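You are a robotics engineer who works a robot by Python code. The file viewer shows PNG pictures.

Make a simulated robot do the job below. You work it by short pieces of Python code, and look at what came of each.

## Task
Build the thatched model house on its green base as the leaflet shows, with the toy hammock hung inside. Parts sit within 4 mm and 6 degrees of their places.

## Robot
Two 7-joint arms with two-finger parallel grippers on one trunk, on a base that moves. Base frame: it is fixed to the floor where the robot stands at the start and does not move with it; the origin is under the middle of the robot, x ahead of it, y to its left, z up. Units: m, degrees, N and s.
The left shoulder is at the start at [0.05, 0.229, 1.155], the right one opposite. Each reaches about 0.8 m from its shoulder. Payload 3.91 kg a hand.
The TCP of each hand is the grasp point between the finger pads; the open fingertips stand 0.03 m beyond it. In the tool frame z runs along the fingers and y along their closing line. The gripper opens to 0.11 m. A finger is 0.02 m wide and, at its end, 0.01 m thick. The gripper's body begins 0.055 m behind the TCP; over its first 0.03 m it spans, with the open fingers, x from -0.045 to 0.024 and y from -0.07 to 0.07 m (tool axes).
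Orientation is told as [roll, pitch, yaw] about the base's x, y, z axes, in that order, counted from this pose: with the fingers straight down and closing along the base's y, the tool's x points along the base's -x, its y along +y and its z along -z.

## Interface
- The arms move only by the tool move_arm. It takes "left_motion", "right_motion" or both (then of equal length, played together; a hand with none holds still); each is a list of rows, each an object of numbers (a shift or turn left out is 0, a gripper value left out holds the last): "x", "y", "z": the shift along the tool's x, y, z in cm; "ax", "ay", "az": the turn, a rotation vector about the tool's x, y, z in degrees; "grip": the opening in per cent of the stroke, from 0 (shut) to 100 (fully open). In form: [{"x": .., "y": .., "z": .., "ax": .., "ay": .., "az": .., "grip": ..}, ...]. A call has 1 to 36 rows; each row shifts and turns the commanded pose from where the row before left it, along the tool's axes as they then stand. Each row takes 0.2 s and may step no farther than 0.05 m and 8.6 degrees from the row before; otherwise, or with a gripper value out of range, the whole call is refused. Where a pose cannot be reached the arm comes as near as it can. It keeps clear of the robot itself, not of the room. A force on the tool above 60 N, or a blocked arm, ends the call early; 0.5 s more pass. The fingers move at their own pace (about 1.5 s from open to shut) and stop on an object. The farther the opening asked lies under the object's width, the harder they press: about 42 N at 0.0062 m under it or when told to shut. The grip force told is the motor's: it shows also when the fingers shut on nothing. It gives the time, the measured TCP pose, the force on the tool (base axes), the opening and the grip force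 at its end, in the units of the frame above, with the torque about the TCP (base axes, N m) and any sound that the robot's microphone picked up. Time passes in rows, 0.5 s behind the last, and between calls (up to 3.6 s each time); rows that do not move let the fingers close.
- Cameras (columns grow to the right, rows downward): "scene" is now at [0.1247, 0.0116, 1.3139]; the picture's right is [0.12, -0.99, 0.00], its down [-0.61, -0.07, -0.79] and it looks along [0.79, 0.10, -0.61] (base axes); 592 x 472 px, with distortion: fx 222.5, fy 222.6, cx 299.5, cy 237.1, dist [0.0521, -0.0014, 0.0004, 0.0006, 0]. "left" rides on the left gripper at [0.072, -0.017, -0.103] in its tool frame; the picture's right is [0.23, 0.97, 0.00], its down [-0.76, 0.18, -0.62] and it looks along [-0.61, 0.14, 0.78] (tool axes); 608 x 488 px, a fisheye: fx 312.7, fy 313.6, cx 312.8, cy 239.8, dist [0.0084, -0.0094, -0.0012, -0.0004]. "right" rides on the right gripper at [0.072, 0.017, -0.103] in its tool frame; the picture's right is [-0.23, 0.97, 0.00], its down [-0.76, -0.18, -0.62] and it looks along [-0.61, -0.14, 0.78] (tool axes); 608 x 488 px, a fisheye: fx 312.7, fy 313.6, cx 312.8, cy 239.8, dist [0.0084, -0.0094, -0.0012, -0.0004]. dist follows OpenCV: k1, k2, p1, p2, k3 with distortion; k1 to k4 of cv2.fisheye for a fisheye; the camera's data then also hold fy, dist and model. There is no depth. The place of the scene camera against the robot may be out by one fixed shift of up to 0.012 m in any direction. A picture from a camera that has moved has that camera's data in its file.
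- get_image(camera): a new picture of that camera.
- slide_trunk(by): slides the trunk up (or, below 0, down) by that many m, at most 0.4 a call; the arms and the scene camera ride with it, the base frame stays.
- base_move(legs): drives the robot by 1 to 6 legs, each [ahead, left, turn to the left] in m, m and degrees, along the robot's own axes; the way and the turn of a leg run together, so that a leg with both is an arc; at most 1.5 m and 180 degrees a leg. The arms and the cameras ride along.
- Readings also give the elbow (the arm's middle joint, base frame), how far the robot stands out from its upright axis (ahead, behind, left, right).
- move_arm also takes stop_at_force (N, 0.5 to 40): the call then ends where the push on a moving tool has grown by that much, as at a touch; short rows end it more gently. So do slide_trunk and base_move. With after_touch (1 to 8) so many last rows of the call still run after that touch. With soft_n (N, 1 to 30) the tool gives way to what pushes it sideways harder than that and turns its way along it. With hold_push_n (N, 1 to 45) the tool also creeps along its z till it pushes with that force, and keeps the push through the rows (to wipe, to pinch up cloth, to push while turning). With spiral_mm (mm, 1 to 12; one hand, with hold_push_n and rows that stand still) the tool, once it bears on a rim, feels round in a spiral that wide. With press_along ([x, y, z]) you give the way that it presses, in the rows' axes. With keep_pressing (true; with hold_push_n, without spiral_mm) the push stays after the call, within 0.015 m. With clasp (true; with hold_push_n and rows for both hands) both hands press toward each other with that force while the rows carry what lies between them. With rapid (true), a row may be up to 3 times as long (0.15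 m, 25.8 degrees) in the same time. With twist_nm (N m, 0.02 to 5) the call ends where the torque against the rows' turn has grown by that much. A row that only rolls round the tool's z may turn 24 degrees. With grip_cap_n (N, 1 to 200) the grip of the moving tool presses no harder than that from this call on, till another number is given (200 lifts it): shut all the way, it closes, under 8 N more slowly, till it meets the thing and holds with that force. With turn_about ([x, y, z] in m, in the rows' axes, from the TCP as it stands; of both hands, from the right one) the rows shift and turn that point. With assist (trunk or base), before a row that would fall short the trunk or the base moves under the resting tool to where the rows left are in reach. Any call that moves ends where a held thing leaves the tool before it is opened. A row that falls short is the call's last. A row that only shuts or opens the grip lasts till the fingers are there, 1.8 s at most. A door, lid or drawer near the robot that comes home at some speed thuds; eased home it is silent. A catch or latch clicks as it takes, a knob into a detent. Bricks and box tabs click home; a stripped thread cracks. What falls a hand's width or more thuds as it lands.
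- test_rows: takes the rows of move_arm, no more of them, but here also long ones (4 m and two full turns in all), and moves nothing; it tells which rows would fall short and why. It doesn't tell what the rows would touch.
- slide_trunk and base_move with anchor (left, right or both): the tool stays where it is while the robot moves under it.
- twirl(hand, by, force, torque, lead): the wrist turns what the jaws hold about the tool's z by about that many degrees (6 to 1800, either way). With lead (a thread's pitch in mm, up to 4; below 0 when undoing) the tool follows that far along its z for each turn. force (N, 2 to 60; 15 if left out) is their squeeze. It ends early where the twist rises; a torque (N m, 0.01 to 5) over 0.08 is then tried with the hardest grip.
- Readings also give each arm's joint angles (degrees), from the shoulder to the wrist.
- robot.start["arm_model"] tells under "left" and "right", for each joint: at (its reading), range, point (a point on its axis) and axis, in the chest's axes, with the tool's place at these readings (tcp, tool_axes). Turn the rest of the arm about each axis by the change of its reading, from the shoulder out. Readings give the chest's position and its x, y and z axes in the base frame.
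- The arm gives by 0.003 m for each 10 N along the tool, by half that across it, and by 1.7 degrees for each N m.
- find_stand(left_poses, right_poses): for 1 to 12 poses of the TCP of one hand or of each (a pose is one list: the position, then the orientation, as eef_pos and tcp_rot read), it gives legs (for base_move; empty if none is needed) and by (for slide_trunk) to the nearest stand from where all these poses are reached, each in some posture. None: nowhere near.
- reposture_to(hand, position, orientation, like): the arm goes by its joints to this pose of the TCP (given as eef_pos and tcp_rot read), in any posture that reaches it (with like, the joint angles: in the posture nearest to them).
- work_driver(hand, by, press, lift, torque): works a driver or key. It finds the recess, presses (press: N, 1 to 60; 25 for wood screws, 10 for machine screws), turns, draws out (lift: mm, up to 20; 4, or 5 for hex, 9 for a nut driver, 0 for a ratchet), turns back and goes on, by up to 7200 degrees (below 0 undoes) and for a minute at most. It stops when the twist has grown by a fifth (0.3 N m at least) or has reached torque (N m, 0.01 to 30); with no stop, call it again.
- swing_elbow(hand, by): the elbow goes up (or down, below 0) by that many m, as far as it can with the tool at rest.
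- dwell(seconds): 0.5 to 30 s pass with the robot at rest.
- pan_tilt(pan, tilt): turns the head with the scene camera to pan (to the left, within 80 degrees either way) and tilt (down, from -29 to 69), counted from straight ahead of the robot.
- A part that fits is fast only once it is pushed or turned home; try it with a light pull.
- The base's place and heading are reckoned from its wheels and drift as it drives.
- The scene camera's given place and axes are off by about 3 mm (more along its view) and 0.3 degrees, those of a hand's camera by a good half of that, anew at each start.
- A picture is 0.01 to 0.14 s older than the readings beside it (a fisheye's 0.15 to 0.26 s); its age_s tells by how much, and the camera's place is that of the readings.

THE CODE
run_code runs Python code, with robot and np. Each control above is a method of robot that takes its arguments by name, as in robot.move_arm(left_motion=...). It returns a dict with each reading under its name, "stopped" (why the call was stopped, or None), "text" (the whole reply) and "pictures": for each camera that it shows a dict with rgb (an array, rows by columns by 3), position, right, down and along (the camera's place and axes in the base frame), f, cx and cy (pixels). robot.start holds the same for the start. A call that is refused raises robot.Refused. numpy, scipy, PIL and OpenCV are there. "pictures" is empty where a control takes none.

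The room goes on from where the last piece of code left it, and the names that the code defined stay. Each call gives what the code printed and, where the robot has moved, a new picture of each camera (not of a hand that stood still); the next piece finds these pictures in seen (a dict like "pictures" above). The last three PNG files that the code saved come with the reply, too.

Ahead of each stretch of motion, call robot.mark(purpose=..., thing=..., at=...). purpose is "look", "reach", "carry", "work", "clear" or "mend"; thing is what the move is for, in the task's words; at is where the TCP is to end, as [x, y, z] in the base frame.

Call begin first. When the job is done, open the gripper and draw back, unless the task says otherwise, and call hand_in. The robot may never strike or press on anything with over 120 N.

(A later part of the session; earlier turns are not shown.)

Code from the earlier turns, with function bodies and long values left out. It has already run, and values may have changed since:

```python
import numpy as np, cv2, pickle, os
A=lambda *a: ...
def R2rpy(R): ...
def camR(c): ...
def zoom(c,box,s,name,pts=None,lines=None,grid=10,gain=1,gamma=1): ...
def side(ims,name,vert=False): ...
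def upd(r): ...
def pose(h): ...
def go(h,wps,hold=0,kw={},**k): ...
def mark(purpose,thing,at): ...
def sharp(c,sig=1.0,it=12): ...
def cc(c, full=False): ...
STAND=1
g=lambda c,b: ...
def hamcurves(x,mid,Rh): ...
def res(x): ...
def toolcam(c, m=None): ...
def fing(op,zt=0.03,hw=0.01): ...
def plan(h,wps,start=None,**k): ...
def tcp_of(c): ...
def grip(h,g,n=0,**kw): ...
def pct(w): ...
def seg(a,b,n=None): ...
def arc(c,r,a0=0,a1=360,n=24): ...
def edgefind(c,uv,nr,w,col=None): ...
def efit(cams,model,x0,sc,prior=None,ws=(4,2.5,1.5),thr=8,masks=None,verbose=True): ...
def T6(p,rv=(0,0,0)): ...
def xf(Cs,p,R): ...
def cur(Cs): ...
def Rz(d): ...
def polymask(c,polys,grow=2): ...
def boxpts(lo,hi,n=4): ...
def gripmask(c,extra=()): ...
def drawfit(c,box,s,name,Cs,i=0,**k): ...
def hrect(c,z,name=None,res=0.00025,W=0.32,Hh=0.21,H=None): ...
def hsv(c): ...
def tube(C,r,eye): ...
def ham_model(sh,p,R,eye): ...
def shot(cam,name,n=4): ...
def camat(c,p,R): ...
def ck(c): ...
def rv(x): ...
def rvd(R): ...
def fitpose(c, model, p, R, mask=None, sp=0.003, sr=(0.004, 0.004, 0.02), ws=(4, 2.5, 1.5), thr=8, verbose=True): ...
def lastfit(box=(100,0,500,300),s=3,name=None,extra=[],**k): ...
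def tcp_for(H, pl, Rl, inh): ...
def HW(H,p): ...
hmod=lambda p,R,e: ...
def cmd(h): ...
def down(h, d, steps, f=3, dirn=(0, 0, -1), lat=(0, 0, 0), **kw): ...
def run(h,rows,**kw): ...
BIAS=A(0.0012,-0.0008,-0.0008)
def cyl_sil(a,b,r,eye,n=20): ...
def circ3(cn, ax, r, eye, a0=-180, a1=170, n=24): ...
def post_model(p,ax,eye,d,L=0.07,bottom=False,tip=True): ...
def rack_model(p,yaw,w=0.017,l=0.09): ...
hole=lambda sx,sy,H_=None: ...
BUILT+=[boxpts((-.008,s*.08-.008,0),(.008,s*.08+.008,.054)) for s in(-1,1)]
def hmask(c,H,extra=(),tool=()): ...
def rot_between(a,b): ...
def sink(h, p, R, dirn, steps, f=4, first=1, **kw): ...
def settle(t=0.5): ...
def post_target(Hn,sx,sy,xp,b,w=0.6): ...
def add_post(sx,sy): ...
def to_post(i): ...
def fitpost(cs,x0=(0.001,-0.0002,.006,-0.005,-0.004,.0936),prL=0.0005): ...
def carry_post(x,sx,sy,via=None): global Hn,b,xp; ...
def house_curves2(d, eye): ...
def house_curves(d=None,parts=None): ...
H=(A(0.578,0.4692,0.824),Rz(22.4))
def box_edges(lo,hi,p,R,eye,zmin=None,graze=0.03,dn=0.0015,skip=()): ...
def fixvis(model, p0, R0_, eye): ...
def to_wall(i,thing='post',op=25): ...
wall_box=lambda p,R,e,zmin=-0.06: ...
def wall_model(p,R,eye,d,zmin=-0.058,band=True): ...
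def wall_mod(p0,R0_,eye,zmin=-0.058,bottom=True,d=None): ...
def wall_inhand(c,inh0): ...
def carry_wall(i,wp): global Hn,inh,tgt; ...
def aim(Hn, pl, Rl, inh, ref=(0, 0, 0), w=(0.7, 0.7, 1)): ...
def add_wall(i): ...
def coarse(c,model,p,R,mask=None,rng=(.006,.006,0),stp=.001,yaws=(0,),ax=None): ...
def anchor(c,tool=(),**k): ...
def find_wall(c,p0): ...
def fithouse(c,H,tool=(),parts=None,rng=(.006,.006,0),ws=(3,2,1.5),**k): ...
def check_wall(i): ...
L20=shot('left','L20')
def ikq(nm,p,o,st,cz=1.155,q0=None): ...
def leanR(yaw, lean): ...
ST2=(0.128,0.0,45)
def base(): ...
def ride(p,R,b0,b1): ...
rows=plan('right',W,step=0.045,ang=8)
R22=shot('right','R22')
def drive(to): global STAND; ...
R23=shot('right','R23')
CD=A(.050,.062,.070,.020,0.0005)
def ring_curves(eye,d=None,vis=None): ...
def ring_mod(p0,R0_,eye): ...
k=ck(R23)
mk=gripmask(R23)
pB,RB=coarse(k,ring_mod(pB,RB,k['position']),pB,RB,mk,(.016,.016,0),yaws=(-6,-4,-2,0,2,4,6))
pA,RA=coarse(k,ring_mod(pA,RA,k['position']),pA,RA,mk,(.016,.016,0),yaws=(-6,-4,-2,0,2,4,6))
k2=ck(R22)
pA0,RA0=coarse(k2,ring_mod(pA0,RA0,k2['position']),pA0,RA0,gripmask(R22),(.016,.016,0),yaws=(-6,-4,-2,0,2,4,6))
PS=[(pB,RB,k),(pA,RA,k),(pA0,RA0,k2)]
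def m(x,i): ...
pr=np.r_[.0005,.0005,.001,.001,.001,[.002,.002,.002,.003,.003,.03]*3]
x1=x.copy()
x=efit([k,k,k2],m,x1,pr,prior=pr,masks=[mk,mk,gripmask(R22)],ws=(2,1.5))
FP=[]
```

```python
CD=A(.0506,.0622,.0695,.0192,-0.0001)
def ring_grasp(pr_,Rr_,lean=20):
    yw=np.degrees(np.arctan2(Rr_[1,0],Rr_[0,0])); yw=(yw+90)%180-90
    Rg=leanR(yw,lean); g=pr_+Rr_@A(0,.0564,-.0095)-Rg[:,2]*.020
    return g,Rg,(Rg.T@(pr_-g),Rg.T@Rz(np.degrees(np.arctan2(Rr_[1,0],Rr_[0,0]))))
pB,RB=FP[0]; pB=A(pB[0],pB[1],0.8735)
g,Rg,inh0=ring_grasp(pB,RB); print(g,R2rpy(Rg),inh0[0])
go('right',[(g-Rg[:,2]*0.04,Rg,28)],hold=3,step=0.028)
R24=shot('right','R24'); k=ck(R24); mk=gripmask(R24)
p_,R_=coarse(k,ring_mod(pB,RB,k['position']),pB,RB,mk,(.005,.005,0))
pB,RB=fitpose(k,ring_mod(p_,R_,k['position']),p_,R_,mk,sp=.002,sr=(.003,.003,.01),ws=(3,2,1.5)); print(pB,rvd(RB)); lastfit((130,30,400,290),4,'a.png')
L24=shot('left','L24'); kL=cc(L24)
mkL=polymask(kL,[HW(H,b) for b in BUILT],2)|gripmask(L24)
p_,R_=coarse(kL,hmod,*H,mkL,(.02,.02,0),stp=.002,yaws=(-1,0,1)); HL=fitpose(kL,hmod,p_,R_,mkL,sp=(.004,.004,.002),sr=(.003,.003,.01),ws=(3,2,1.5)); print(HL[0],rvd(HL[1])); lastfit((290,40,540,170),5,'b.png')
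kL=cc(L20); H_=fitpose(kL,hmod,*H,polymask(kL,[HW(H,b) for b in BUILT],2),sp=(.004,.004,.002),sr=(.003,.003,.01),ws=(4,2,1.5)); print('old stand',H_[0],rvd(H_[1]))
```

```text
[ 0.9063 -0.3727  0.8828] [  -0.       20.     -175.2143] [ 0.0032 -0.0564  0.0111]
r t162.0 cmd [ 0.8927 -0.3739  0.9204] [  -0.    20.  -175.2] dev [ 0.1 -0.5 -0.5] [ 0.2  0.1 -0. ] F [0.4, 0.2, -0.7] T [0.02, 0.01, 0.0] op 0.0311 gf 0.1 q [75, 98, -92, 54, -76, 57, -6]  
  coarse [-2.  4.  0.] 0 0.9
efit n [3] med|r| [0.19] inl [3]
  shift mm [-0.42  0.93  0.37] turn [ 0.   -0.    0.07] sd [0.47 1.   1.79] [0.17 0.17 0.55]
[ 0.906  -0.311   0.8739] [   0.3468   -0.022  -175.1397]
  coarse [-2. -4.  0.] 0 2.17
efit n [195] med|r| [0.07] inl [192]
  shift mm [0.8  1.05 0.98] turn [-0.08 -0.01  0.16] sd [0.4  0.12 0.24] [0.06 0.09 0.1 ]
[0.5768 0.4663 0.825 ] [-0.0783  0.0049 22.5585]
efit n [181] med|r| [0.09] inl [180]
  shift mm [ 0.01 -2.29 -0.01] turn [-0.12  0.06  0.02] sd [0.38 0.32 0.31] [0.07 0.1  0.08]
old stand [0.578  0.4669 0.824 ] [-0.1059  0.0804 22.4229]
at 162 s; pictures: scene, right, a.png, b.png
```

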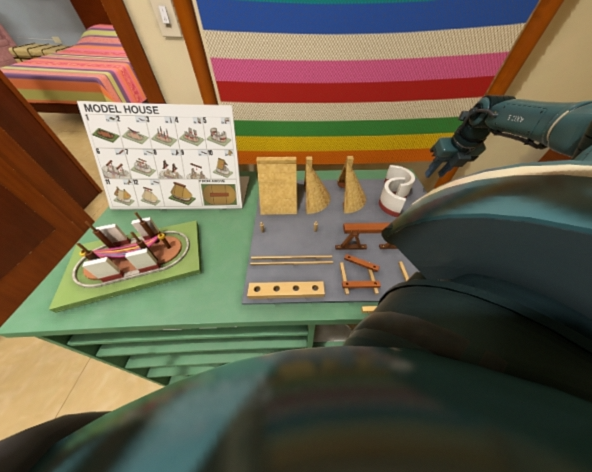

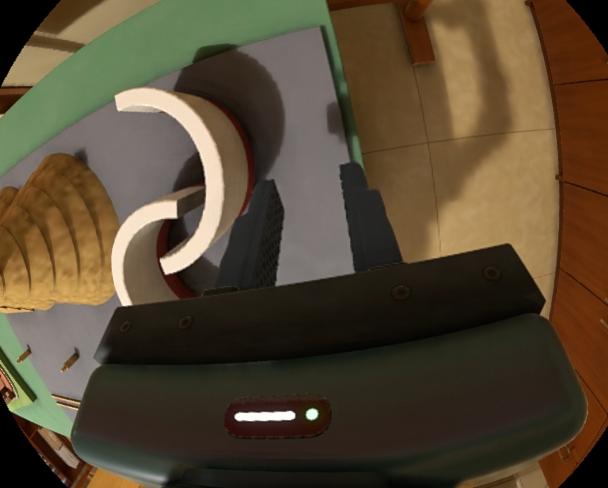

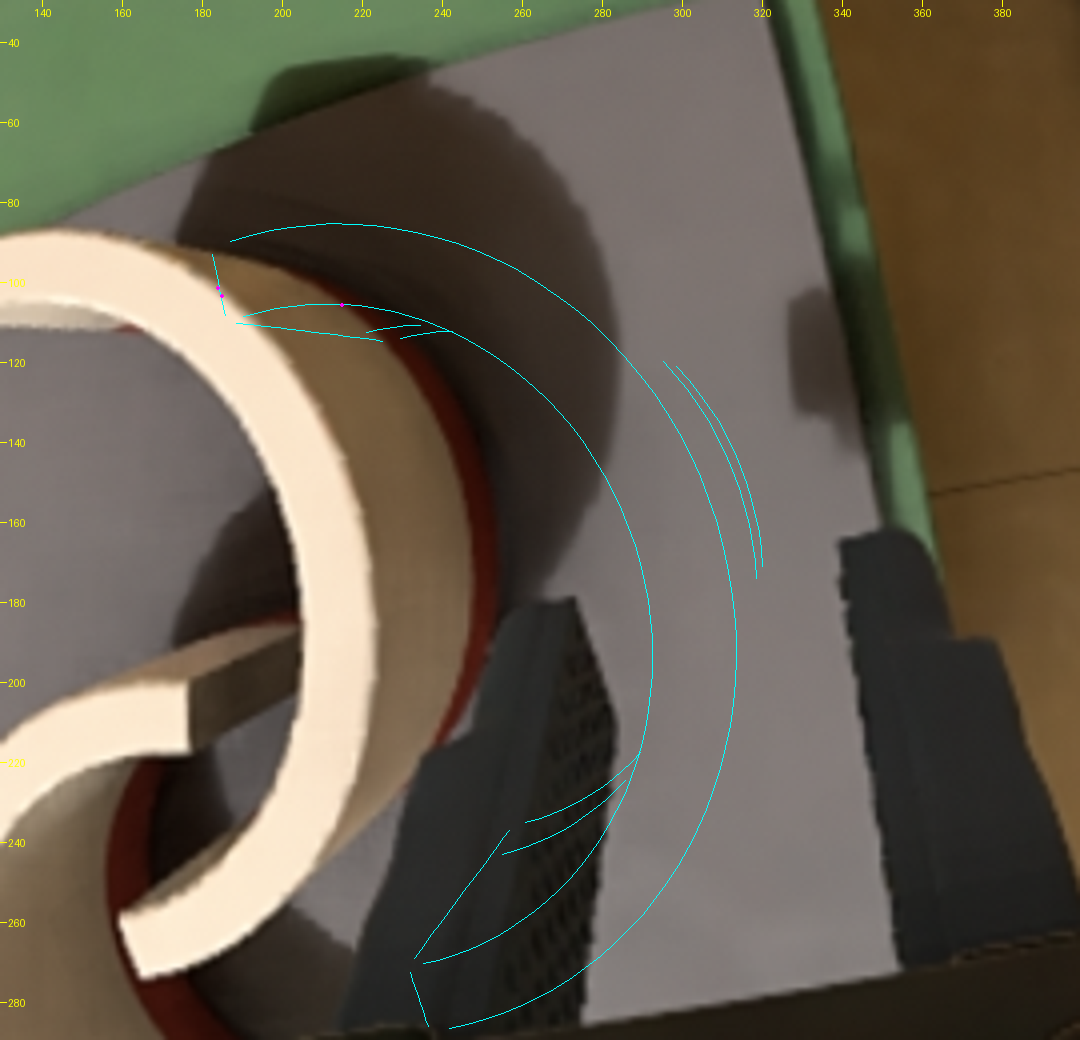

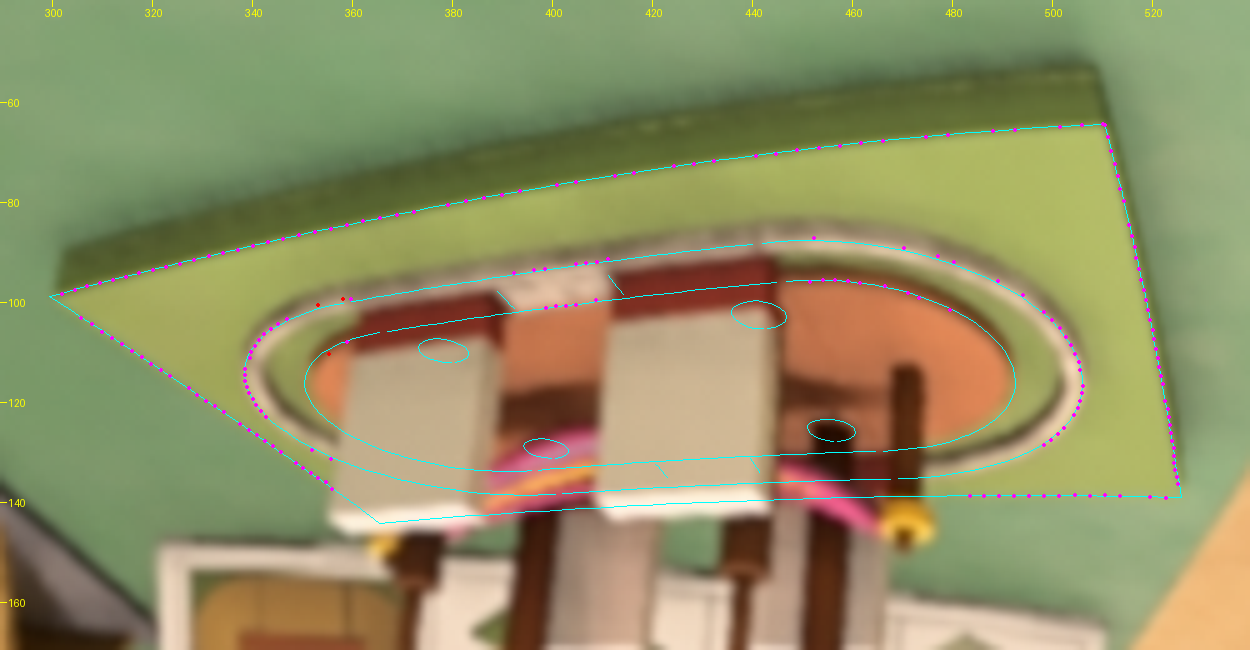

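```python
settle(); R25=shot('right','R25'); S25=shot('scene','S25'); k=ck(R25); mk=gripmask(R25)
print(np.abs(R25['rgb'].astype(int)-R24['rgb']).mean())
p_,R_=A(0.908,-0.27,0.8735),FP[0][1]
p_,R_=coarse(k,ring_mod(p_,R_,k['position']),p_,R_,mk,(.02,.02,0),yaws=range(-10,11,2))
pB,RB=fitpose(k,ring_mod(p_,R_,k['position']),p_,R_,mk,sp=.002,sr=(.003,.003,.02),ws=(3,2,1.5)); print(pB,rvd(RB)); cb=fitpose.curves
p_,R_=coarse(k,ring_mod(*FP[1],k['position']),*FP[1],mk,(.012,.012,0),yaws=range(-6,7,2))
pA,RA=fitpose(k,ring_mod(p_,R_,k['position']),p_,R_,mk,sp=.002,sr=(.003,.003,.02),ws=(3,2,1.5)); print(pA,rvd(RA))
lastfit((90,60,300,310),4,'a.png',extra=cb)
zoom(sharp(S25,.7,8),(230,140,450,320),5,'b.png')
```

```text
1.6674890350877194
  coarse [11.  9.  0.] 0 4.26
efit n [141] med|r| [0.19] inl [138]
  shift mm [ 0.18 -0.4   1.7 ] turn [ 0.02 -0.08 -0.23] sd [0.06 0.09 0.23] [0.09 0.11 0.15]
[ 0.9192 -0.2614  0.8752] [   0.4635   -0.0035 -175.4391]
  coarse [0. 1. 0.] 0 2.69
efit n [117] med|r| [0.09] inl [115]
  shift mm [-0.19 -0.41 -0.32] turn [0.22 0.07 0.33] sd [0.12 0.47 0.54] [0.11 0.12 0.18]
[ 0.844  -0.2752  0.8735] [  0.1833  -0.1656 -12.5809]
at 163 s; pictures: scene, a.png, b.png
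```

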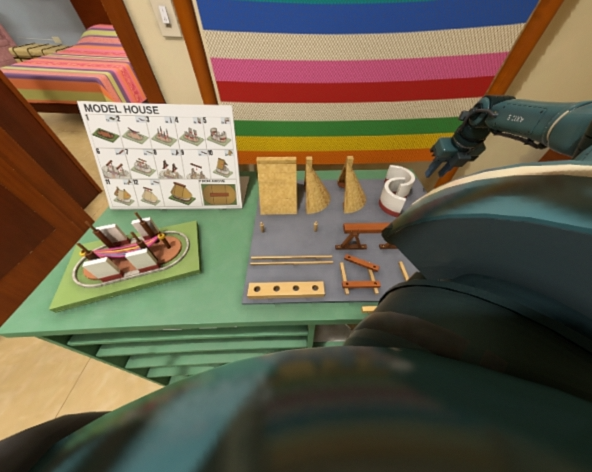

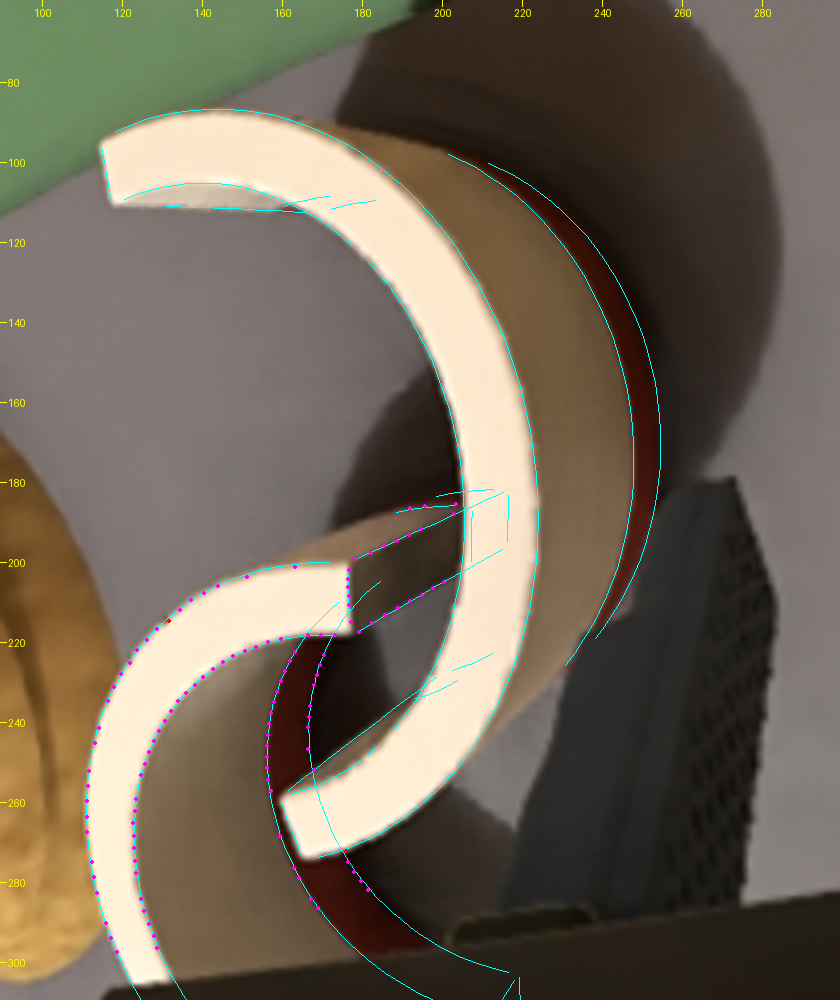

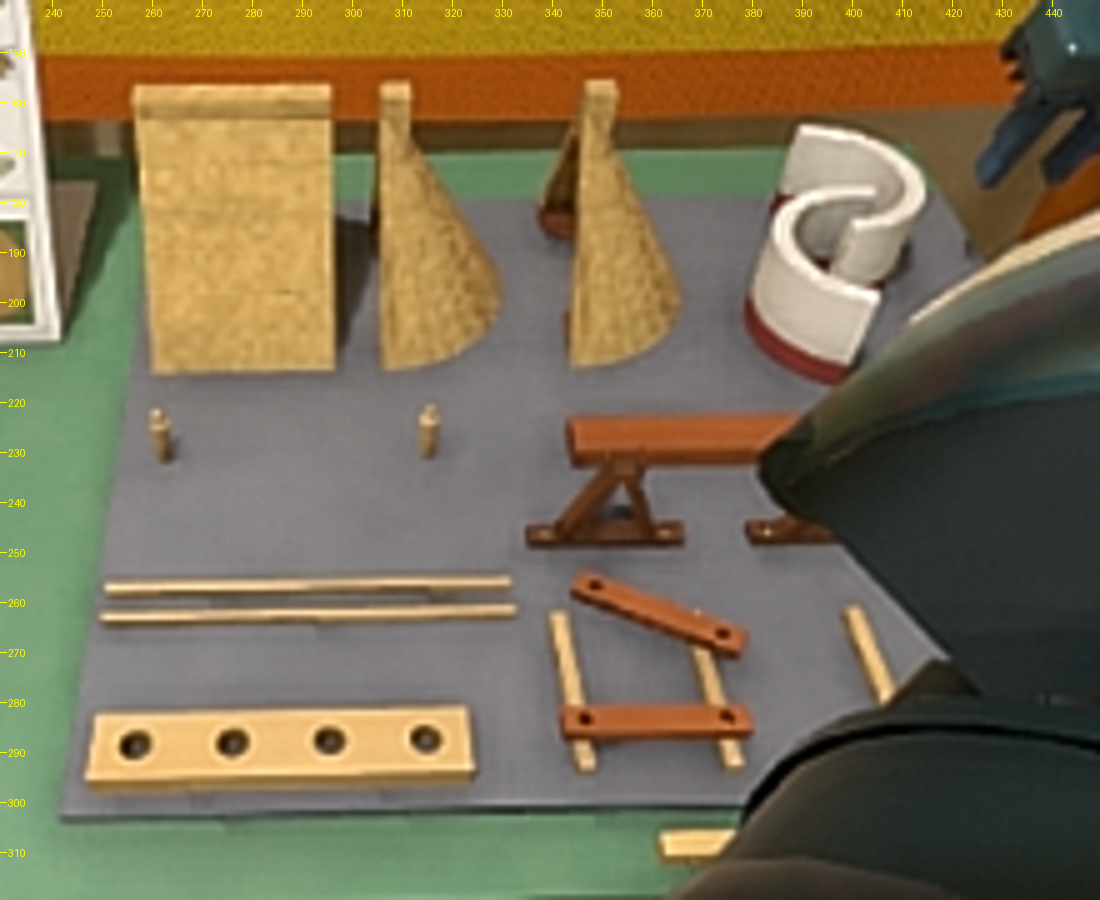

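```python
pB=A(pB[0],pB[1],0.8742); g,Rg,inh0=ring_grasp(pB,RB); print(g)
mark('reach','curved wall',g)
go('right',[(g-Rg[:,2]*0.036,Rg,22)],hold=3,step=0.025)
R26=shot('right','R26'); k=ck(R26); mk=gripmask(R26)
p_,R_=coarse(k,ring_mod(pB,RB,k['position']),pB,RB,mk,(.005,.005,0))
pB,RB=fitpose(k,ring_mod(p_,R_,k['position']),p_,R_,mk,sp=.002,sr=(.003,.003,.01),ws=(3,2,1.5)); print(pB,rvd(RB)); lastfit((130,30,400,290),4,'a.png')
```

```text
[ 0.9169 -0.3182  0.8835]
r t164.0 cmd [ 0.9046 -0.3191  0.9173] [   0.    20.  -175.4] dev [-1.  -0.1 -2.6] [0.2 0.1 0.2] F [-0.3, 0.1, 0.3] T [0.03, 0.03, -0.02] op 0.0239 gf 0.1 q [74, 94, -90, 59, -82, 57, 4]  
  coarse [ 0. -1.  0.] 0 3.11
efit n [84] med|r| [0.14] inl [82]
  shift mm [0.52 0.05 1.15] turn [-0.13 -0.13  0.33] sd [0.06 0.06 0.37] [0.14 0.12 0.18]
[ 0.9197 -0.2624  0.8753] [   0.6463   -0.2065 -175.1052]
at 164 s; pictures: scene, right, a.png
```

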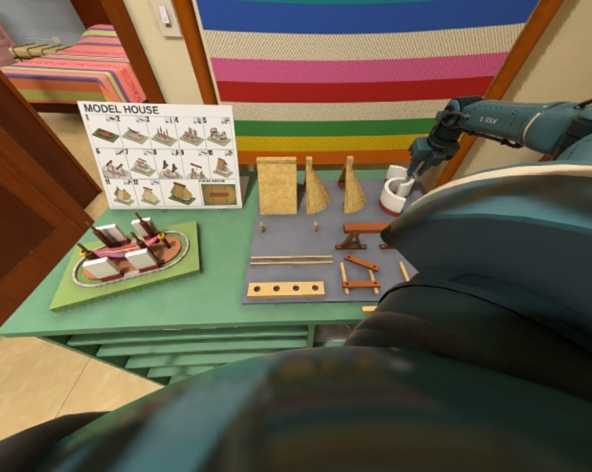

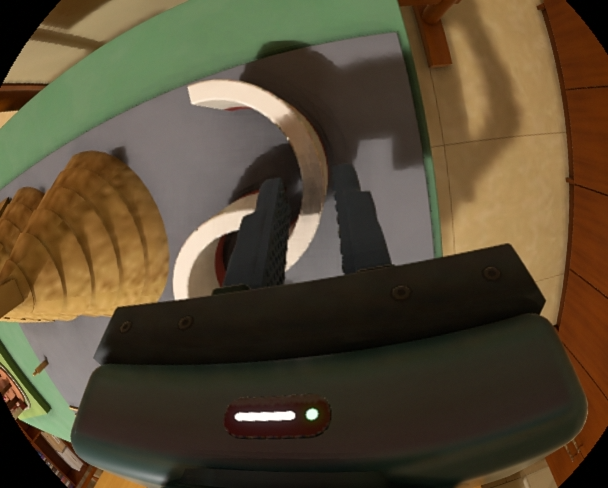

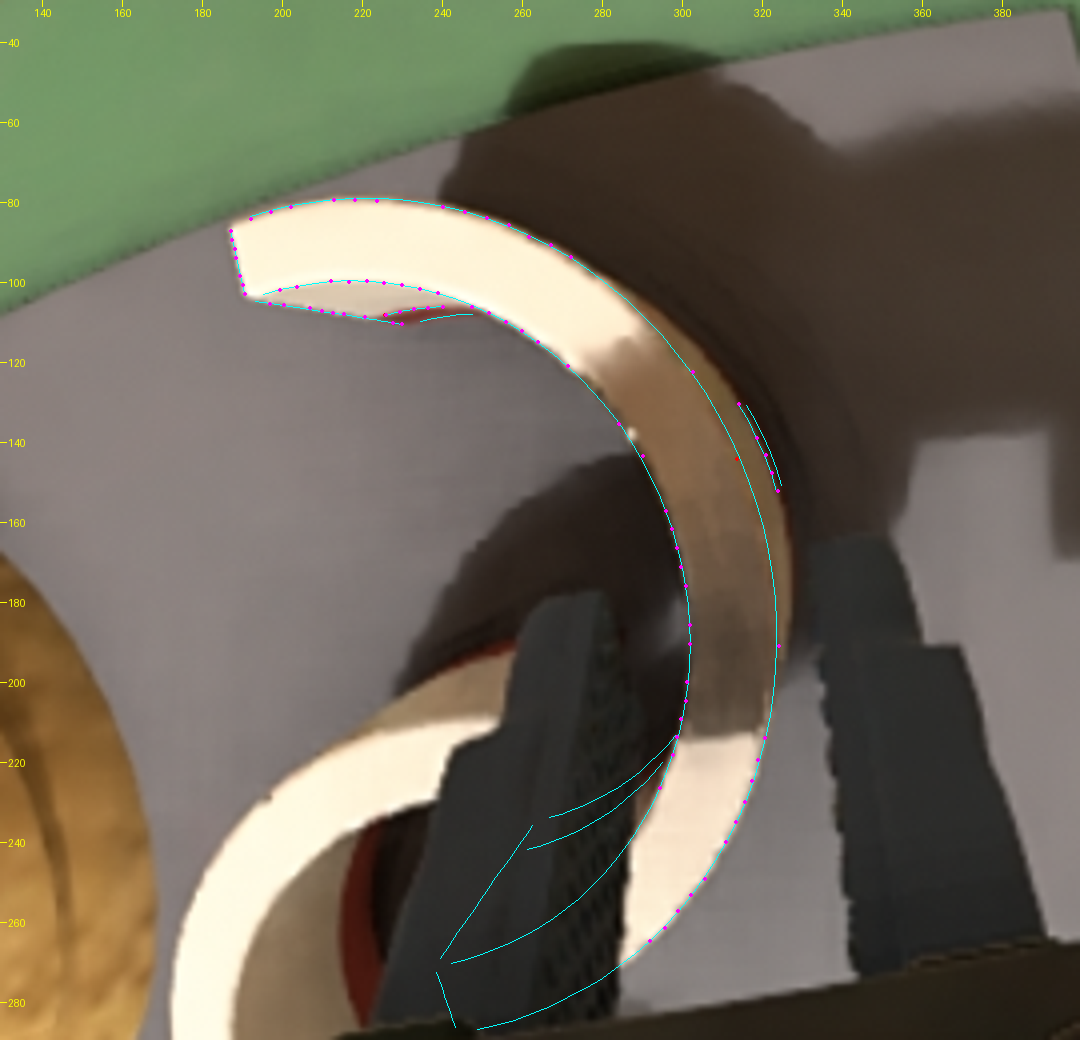

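```python
def ring_grasp(pr_,Rr_,lean=20):
    yw=np.degrees(np.arctan2(Rr_[1,0],Rr_[0,0])); y2=(yw+90)%180-90
    Rg=leanR(y2,lean); g=pr_+Rz(yw)@A(0,.0558,-.0095)-Rg[:,2]*.020
    return g,Rg,(Rg.T@(pr_-g),Rg.T@Rz(yw))
g,Rg,inh0=ring_grasp(pB,RB)
r=go('right',[(g,Rg)],step=0.013)
grip('right',0,n=1,grip_cap_n=30)
H=(A(0.5768,0.4686,0.825),Rz(22.53))
tgt=A(0,-.0604,.0635); Rl=Rz(180); pf,Rf=tcp_for(H,tgt,Rl,inh0); mark('carry','curved wall',pf); print(pf,R2rpy(Rf))
go('right',[(g+A(0,0,.085),Rg)],step=0.025)
R27=shot('right','R27'); t=toolcam(R27); mk=gripmask(R27)
inh=fitpose(t,ring_mod(*inh0,t['position']),*inh0,mk,sp=.002,sr=.02,ws=(5,3,2,1.5)); lastfit((130,30,400,290),4,'a.png')
```

```text
r t165.1 cmd [ 0.9176 -0.3185  0.8846] [   0.    20.  -175.1] dev [ 1.5  0.7 -0. ] [ 0.3  0.2 -0.1] F [0.5, -0.1, 0.1] T [-0.03, -0.01, 0.02] op 0.0239 gf 0.2 q [70, 89, -93, 51, -76, 53, 0]  
r t166.1 cmd [ 0.9176 -0.3185  0.8846] [   0.    20.  -175.1] dev [1.5 0.5 0.1] [ 0.2  0.2 -0.1] F [1.0, 0.6, 0.8] T [-0.01, 0.01, -0.02] op 0.0137 gf 26.5 q [70, 89, -93, 51, -76, 53, 0]  
[0.615  0.3586 0.8978] [   0.     20.   -157.47]
r t167.5 cmd [ 0.9176 -0.3185  0.9696] [   0.    20.  -175.1] dev [ 1.5 -1.5  0.3] [ 0.2  0.2 -0.1] F [0.3, -1.1, -0.7] T [-0.01, -0.05, 0.0] op 0.0137 gf 25.9 q [78, 92, -81, 54, -88, 68, 2]  
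efit n [52] med|r| [0.09] inl [51]
  shift mm [-1.61  0.43 -0.53] turn [ 0.63  0.49 -0.4 ] sd [0.3  0.32 1.1 ] [0.17 0.24 0.35]
at 167 s; pictures: scene, right, a.png
```

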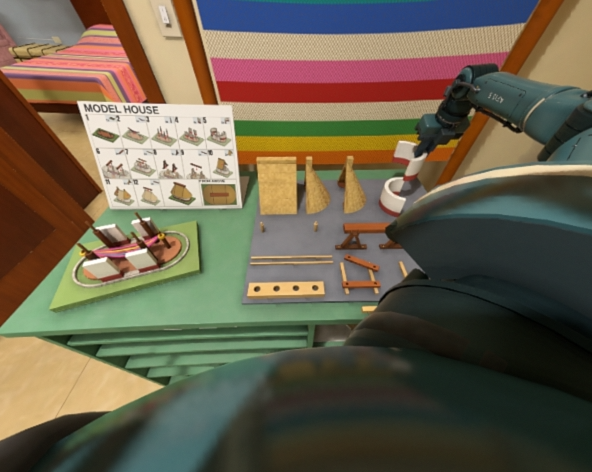

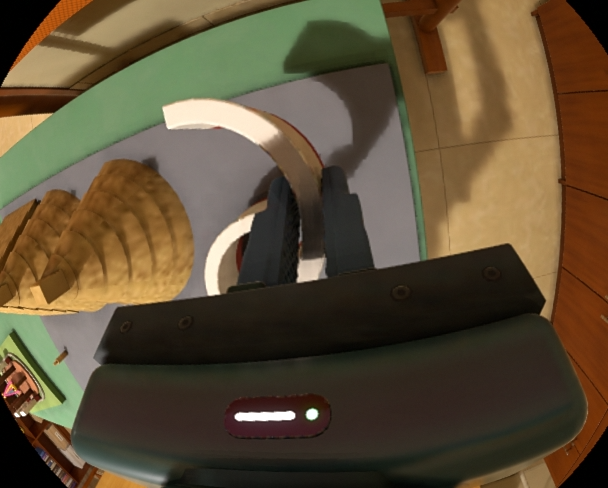

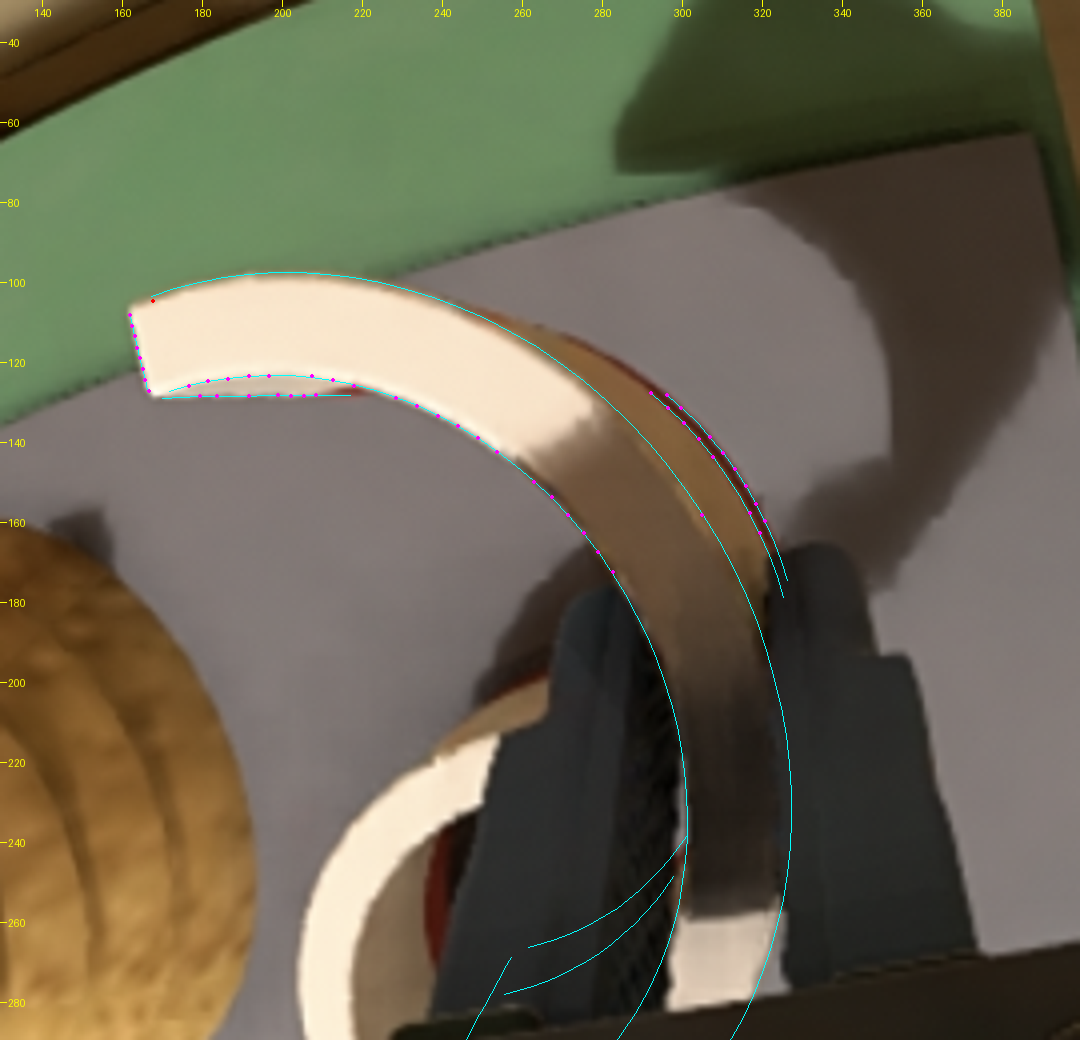

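```python
pf,Rf=tcp_for(H,tgt,Rl,inh); off=lambda X,Y,Z: pf+H[1]@A(X,Y,Z)
W=[(A(0.70,-0.29,1.0),leanR(8,20)),(A(0.65,0.05,1.0),leanR(15,20)),(off(0,-.06,.05),Rf),(off(0,-.012,.022),Rf)]
rows=plan('right',W,step=0.04,blend=0.06); print(robot.test_rows(right_motion=rows)['text'])
run('right',rows+[{}]*3)
R28=shot('right','R28'); L28=shot('left','L28'); S28=shot('scene','S28')
side([zoom(sharp(L28,1,10),(290,60,440,170),5,None),zoom(sharp(S28,.7,8),(110,190,220,290),6,None)],'b.png')
zoom(R28,(0,0,450,330),3.3,'a.png',grid=20)
```

```text
every row is in reach
r t172.7 cmd [0.6205 0.3485 0.9203] [   0.5   19.5 -157.9] dev [ 0.5 -0.2 -0.3] [0.3 0.  0.1] F [0.0, -0.4, -0.4] T [0.0, 0.01, -0.01] op 0.0137 gf 26.3 q [79, 18, -82, 74, -120, 87, 78]
at 173 s; pictures: scene, right, b.png, a.png
```

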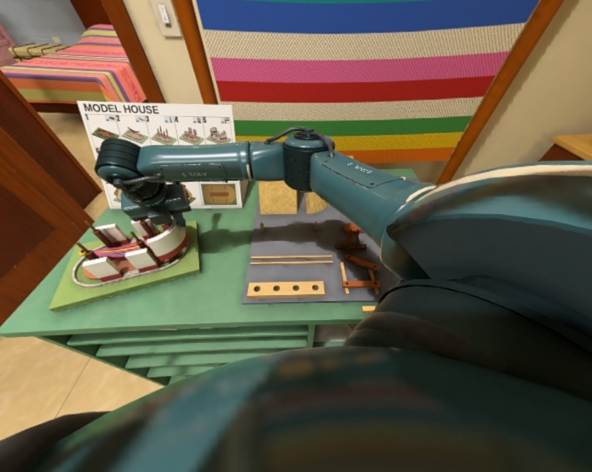

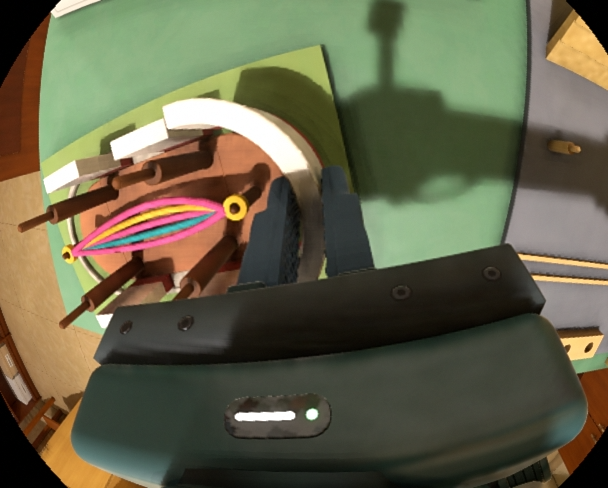

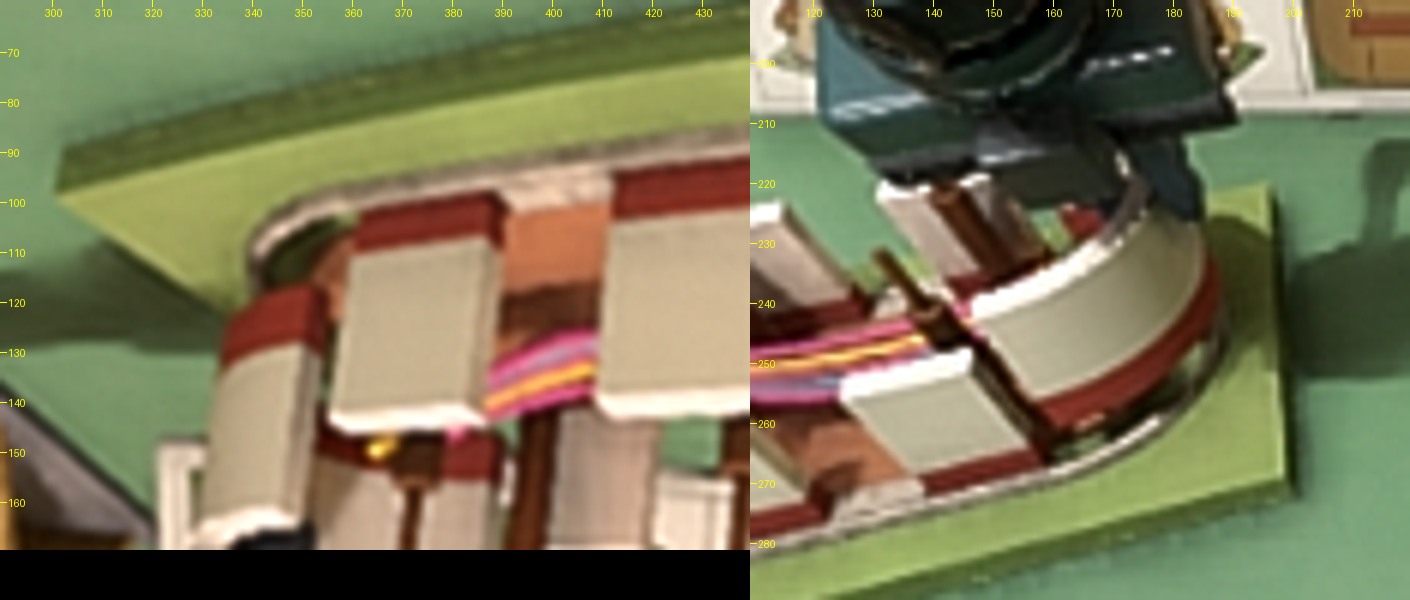

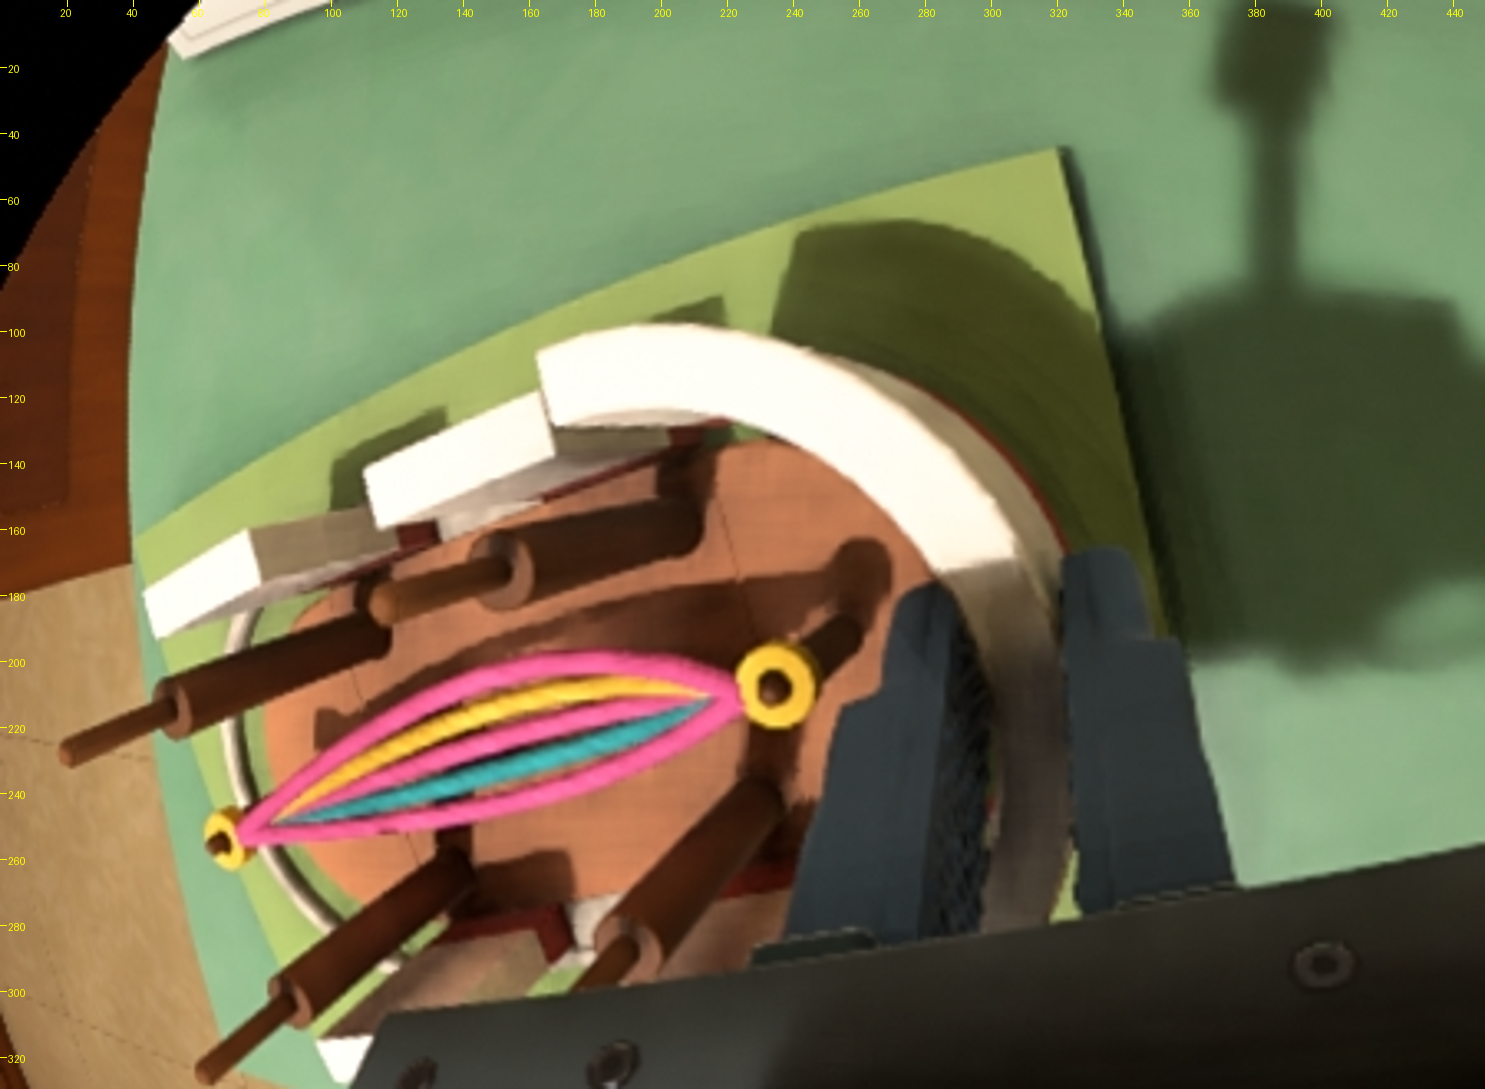

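```python
def housepose_cam(c,H,extra=(),rng=.006):
    # house pose in a camera that is not the working hand's
    k=cc(c); mk=polymask(k,[HW(H,b) for b in BUILT]+list(extra),1)
    if c['cam']!='scene': mk|=gripmask(c)
    p,R=coarse(k,hmod,*H,mk,(rng,rng,0),stp=.001); Hc=fitpose(k,hmod,p,R,mk,sp=(.004,.004,.003),sr=(.003,.003,.01),ws=(2.5,1.5,1.2),verbose=True); return Hc
def inhouse(k,Hc):
    d=dict(k); d['position']=Hc[1].T@(k['position']-Hc[0]); M=camR(k)@Hc[1]; d['right'],d['down'],d['along']=M; return d
def ring_boxes(p,R):
    return [np.vstack([arc((0,0,z),r,a,a+15,3) for z in(0,-.07) for r in(.0505,.0625)])@R.T+p for a in range(0,180,15)]
pk,Rk=R28['cmd']; pw,Rw2=pk+Rk@inh[0],Rk@inh[1]
tb=ring_boxes(*inh); Hn=fithouse(R28,H,tb,rng=(.008,.008,0)); im=lastfit((20,20,400,320),3.5,'a.png')
HLc=housepose_cam(L28,H,ring_boxes(pw,Rw2)); HSc=housepose_cam(S28,H,ring_boxes(pw,Rw2),.012)
ph,Rh2=Hn[1].T@(pw-Hn[0]),Hn[1].T@Rw2; print(ph*1000,rvd(Rh2@Rz(180)))
cams=[inhouse(ck(R28),Hn),inhouse(cc(L28),HLc),inhouse(cc(S28),HSc)]
t=toolcam(R28); gm=gripmask(R28); gm[245:277,314:326]=False; gm[250:280,294:302]=False
def outer_only(e):
    C=ring_curves(e); return C
mods=[ring_mod(ph,Rh2,c_['position']) for c_ in cams]
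def vis_near(C): return [k[(k@Rh2*0+k)[:,0]<-0.0] for k in C]
mL=np.ones((488,608),bool); mL[112:166,326:356]=False; mS=np.ones((472,592),bool); mS[228:264,144:190]=False
def m(x,i): return mods[i](ph+x[:3],rv(x[3:])@Rh2,None)
pr=A(.002,.002,.002,.01,.01,.02)
x=efit(cams,m,np.zeros(6),pr,prior=pr,masks=[gm,mL,mS],ws=(2.5,1.5,1.2)); print((ph+x[:3])*1000,rvd(rv(x[3:])@Rh2@Rz(180)),efit.sd[:3]*1000,np.degrees(efit.sd[3:]))
side([drawfit(cams[0],(150,80,340,290),3.5,None,m(x,0),0),drawfit(cams[1],(315,100,375,175),7,None,m(x,1),1),drawfit(cams[2],(135,215,195,275),8,None,m(x,2),2)],'b.png')
```

```text
coarse [ 0. -3.  0.] 0 0.94
efit n [103] med|r| [0.07] inl [100]
  shift mm [ 0.02  2.51 -2.8 ] turn [-0.03  0.06 -0.03] sd [0.17 0.11 0.4 ] [0.17 0.17 0.06]
  house [0.5768 0.4681 0.8222] [-0.02  0.07 22.5 ]
  coarse [-1. -3.  0.] 0 2.04
efit n [148] med|r| [0.09] inl [148]
  shift mm [0.38 0.5  0.17] turn [-0.13 -0.   -0.01] sd [0.47 0.15 0.28] [0.07 0.11 0.12]
  coarse [-1.  2.  0.] 0 1.76
efit n [171] med|r| [0.07] inl [169]
  shift mm [1.05 0.46 1.4 ] turn [ 0.13 -0.05 -0.12] sd [0.43 0.62 0.7 ] [0.12 0.12 0.12]
[  0.0953 -71.949   88.2946] [ 0.0062 -0.0704  0.0302]
efit n [59, 37, 87] med|r| [0.11, 0.19, 0.17] inl [59, 37, 83]
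[ -0.0235 -72.1921  89.2937] [-0.0212 -0.0813 -0.4057] [0.0842 0.1109 0.2396] [0.1615 0.1439 0.1295]
at 173 s; pictures: a.png, b.png
```

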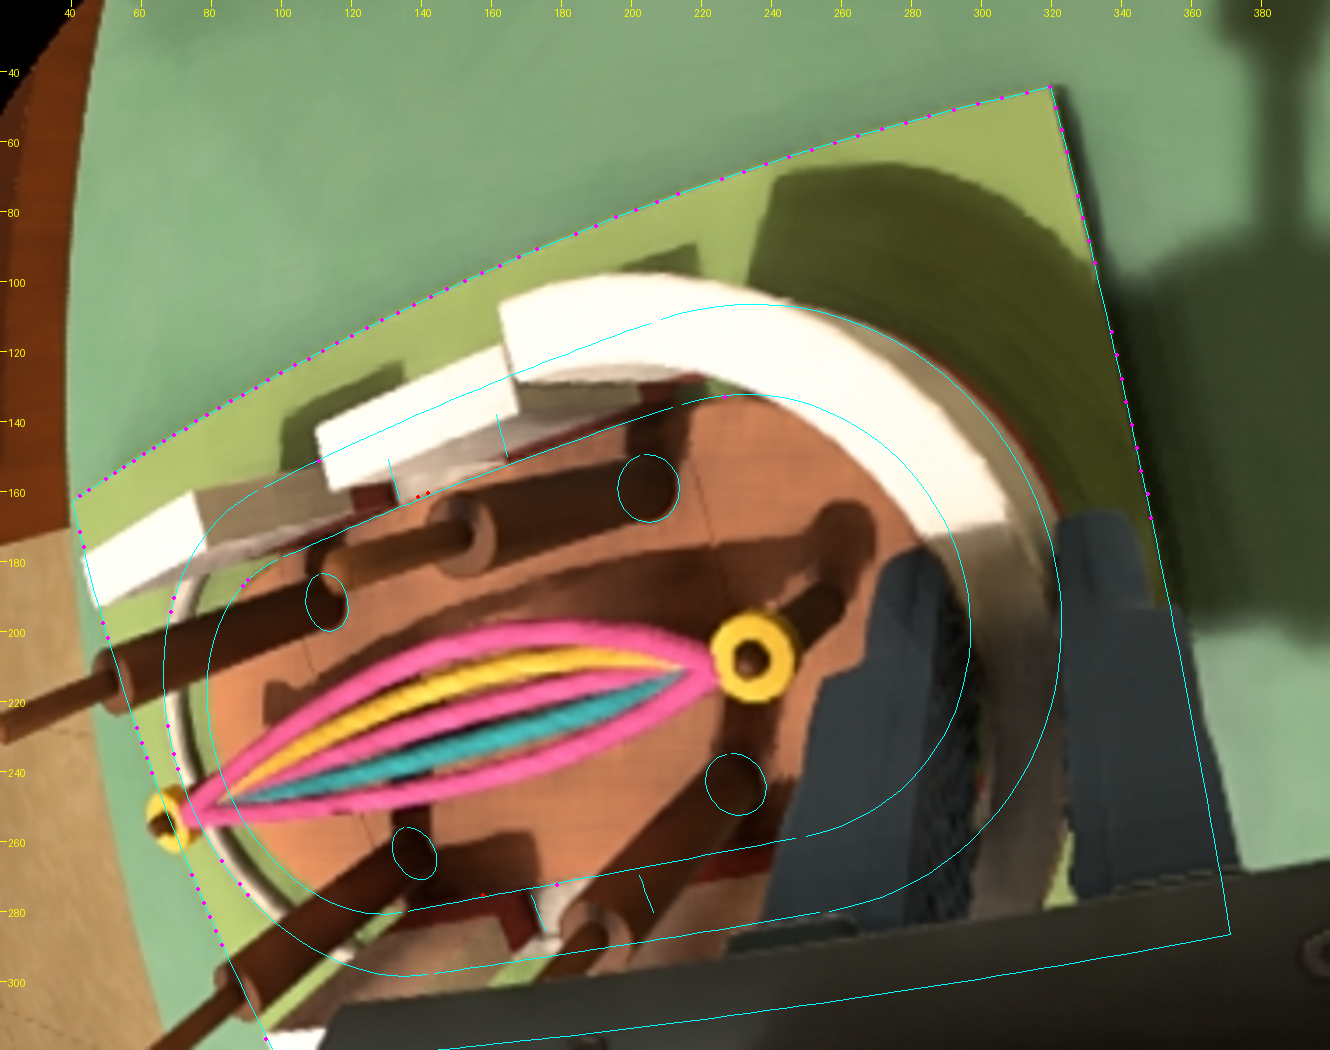

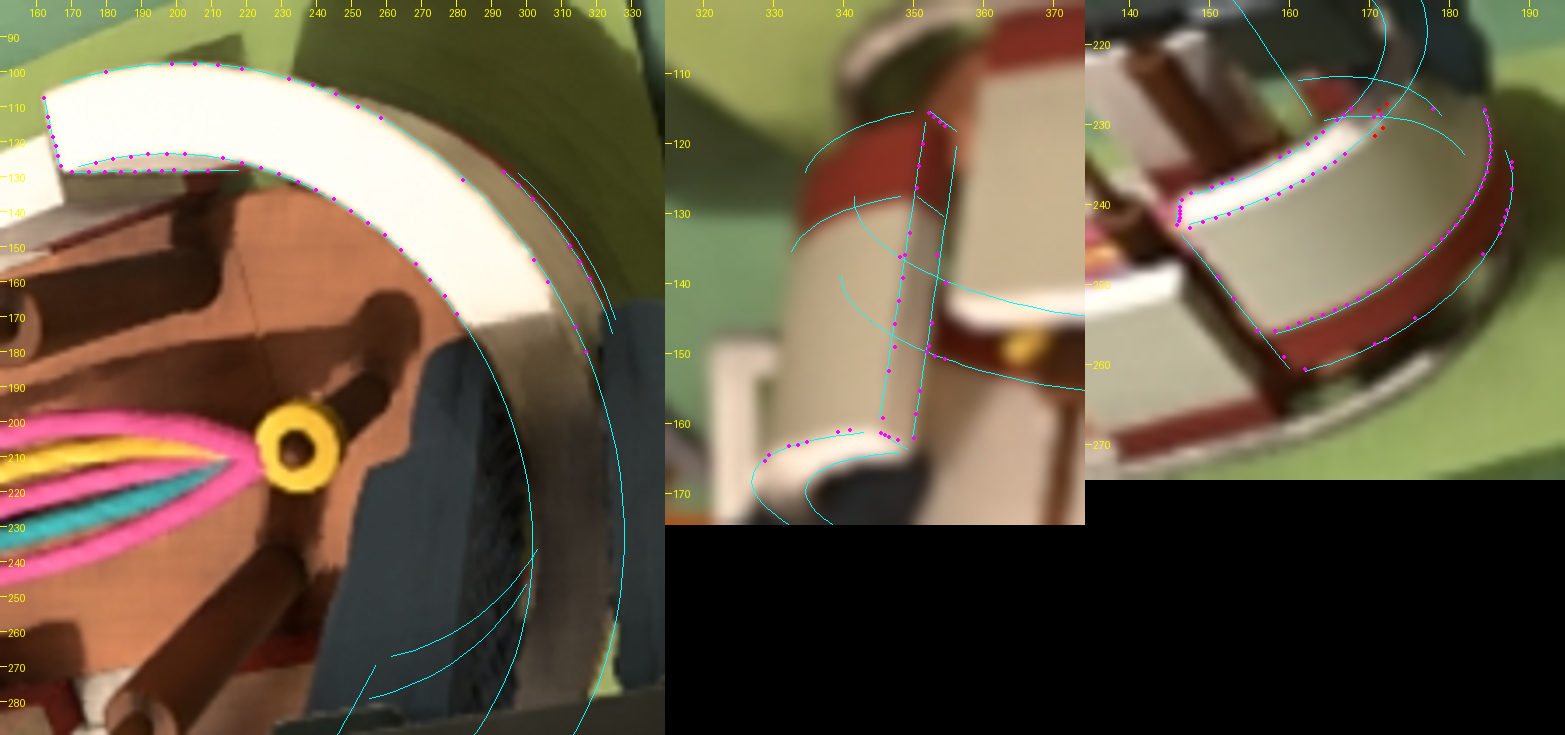

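```python
gm=gripmask(R28); gm[236:279,293:327]=False
vis=[Rh2.T@(c_['position']-ph) for c_ in cams]
def m(x,i):
    C=ring_curves(None,np.r_[x[6:10],CD[4]],vis[i])
    if i==0: C=[c_ for c_ in C if not (c_[:,2].max()<-0.01 and c_[:,0].mean()>0.02)]
    return xf(C,ph+x[:3],rv(x[3:6])@Rh2)
mL=np.ones((488,608),bool); mL[112:163,326:351]=False; mL[112:135,351:357]=False; mL[150:163,345:354]=False
mS=np.ones((472,592),bool); mS[232:264,144:190]=False
pr=A(.002,.002,.003,.015,.015,.03,.0004,.0004,.0015,.0015)
x=efit(cams,m,np.r_[-.0,0,.0015,0,0,-.007,CD[:4]],pr,prior=pr,masks=[gm,mL,mS],ws=(4,3,2,1.5),thr=4); print((ph+x[:3])*1000,rvd(rv(x[3:6])@Rh2@Rz(180)),x[6:]*1000,efit.sd[:3]*1000,np.degrees(efit.sd[3:6]))
side([drawfit(cams[0],(150,80,340,290),4,None,m(x,0),0,gamma=.8),drawfit(cams[1],(320,100,365,175),8,None,m(x,1),1),drawfit(cams[2],(140,215,195,275),8,None,m(x,2),2)],'b.png')
```

```text
efit n [74, 49, 91] med|r| [0.18, 0.16, 0.13] inl [74, 49, 87]
[  0.2184 -72.2431  88.8625] [-0.1922 -0.1585 -0.1716] [50.3855 61.9033 68.2026 18.9239] [0.0869 0.1363 0.2353] [0.1536 0.1472 0.1206]
at 173 s; pictures: b.png
```

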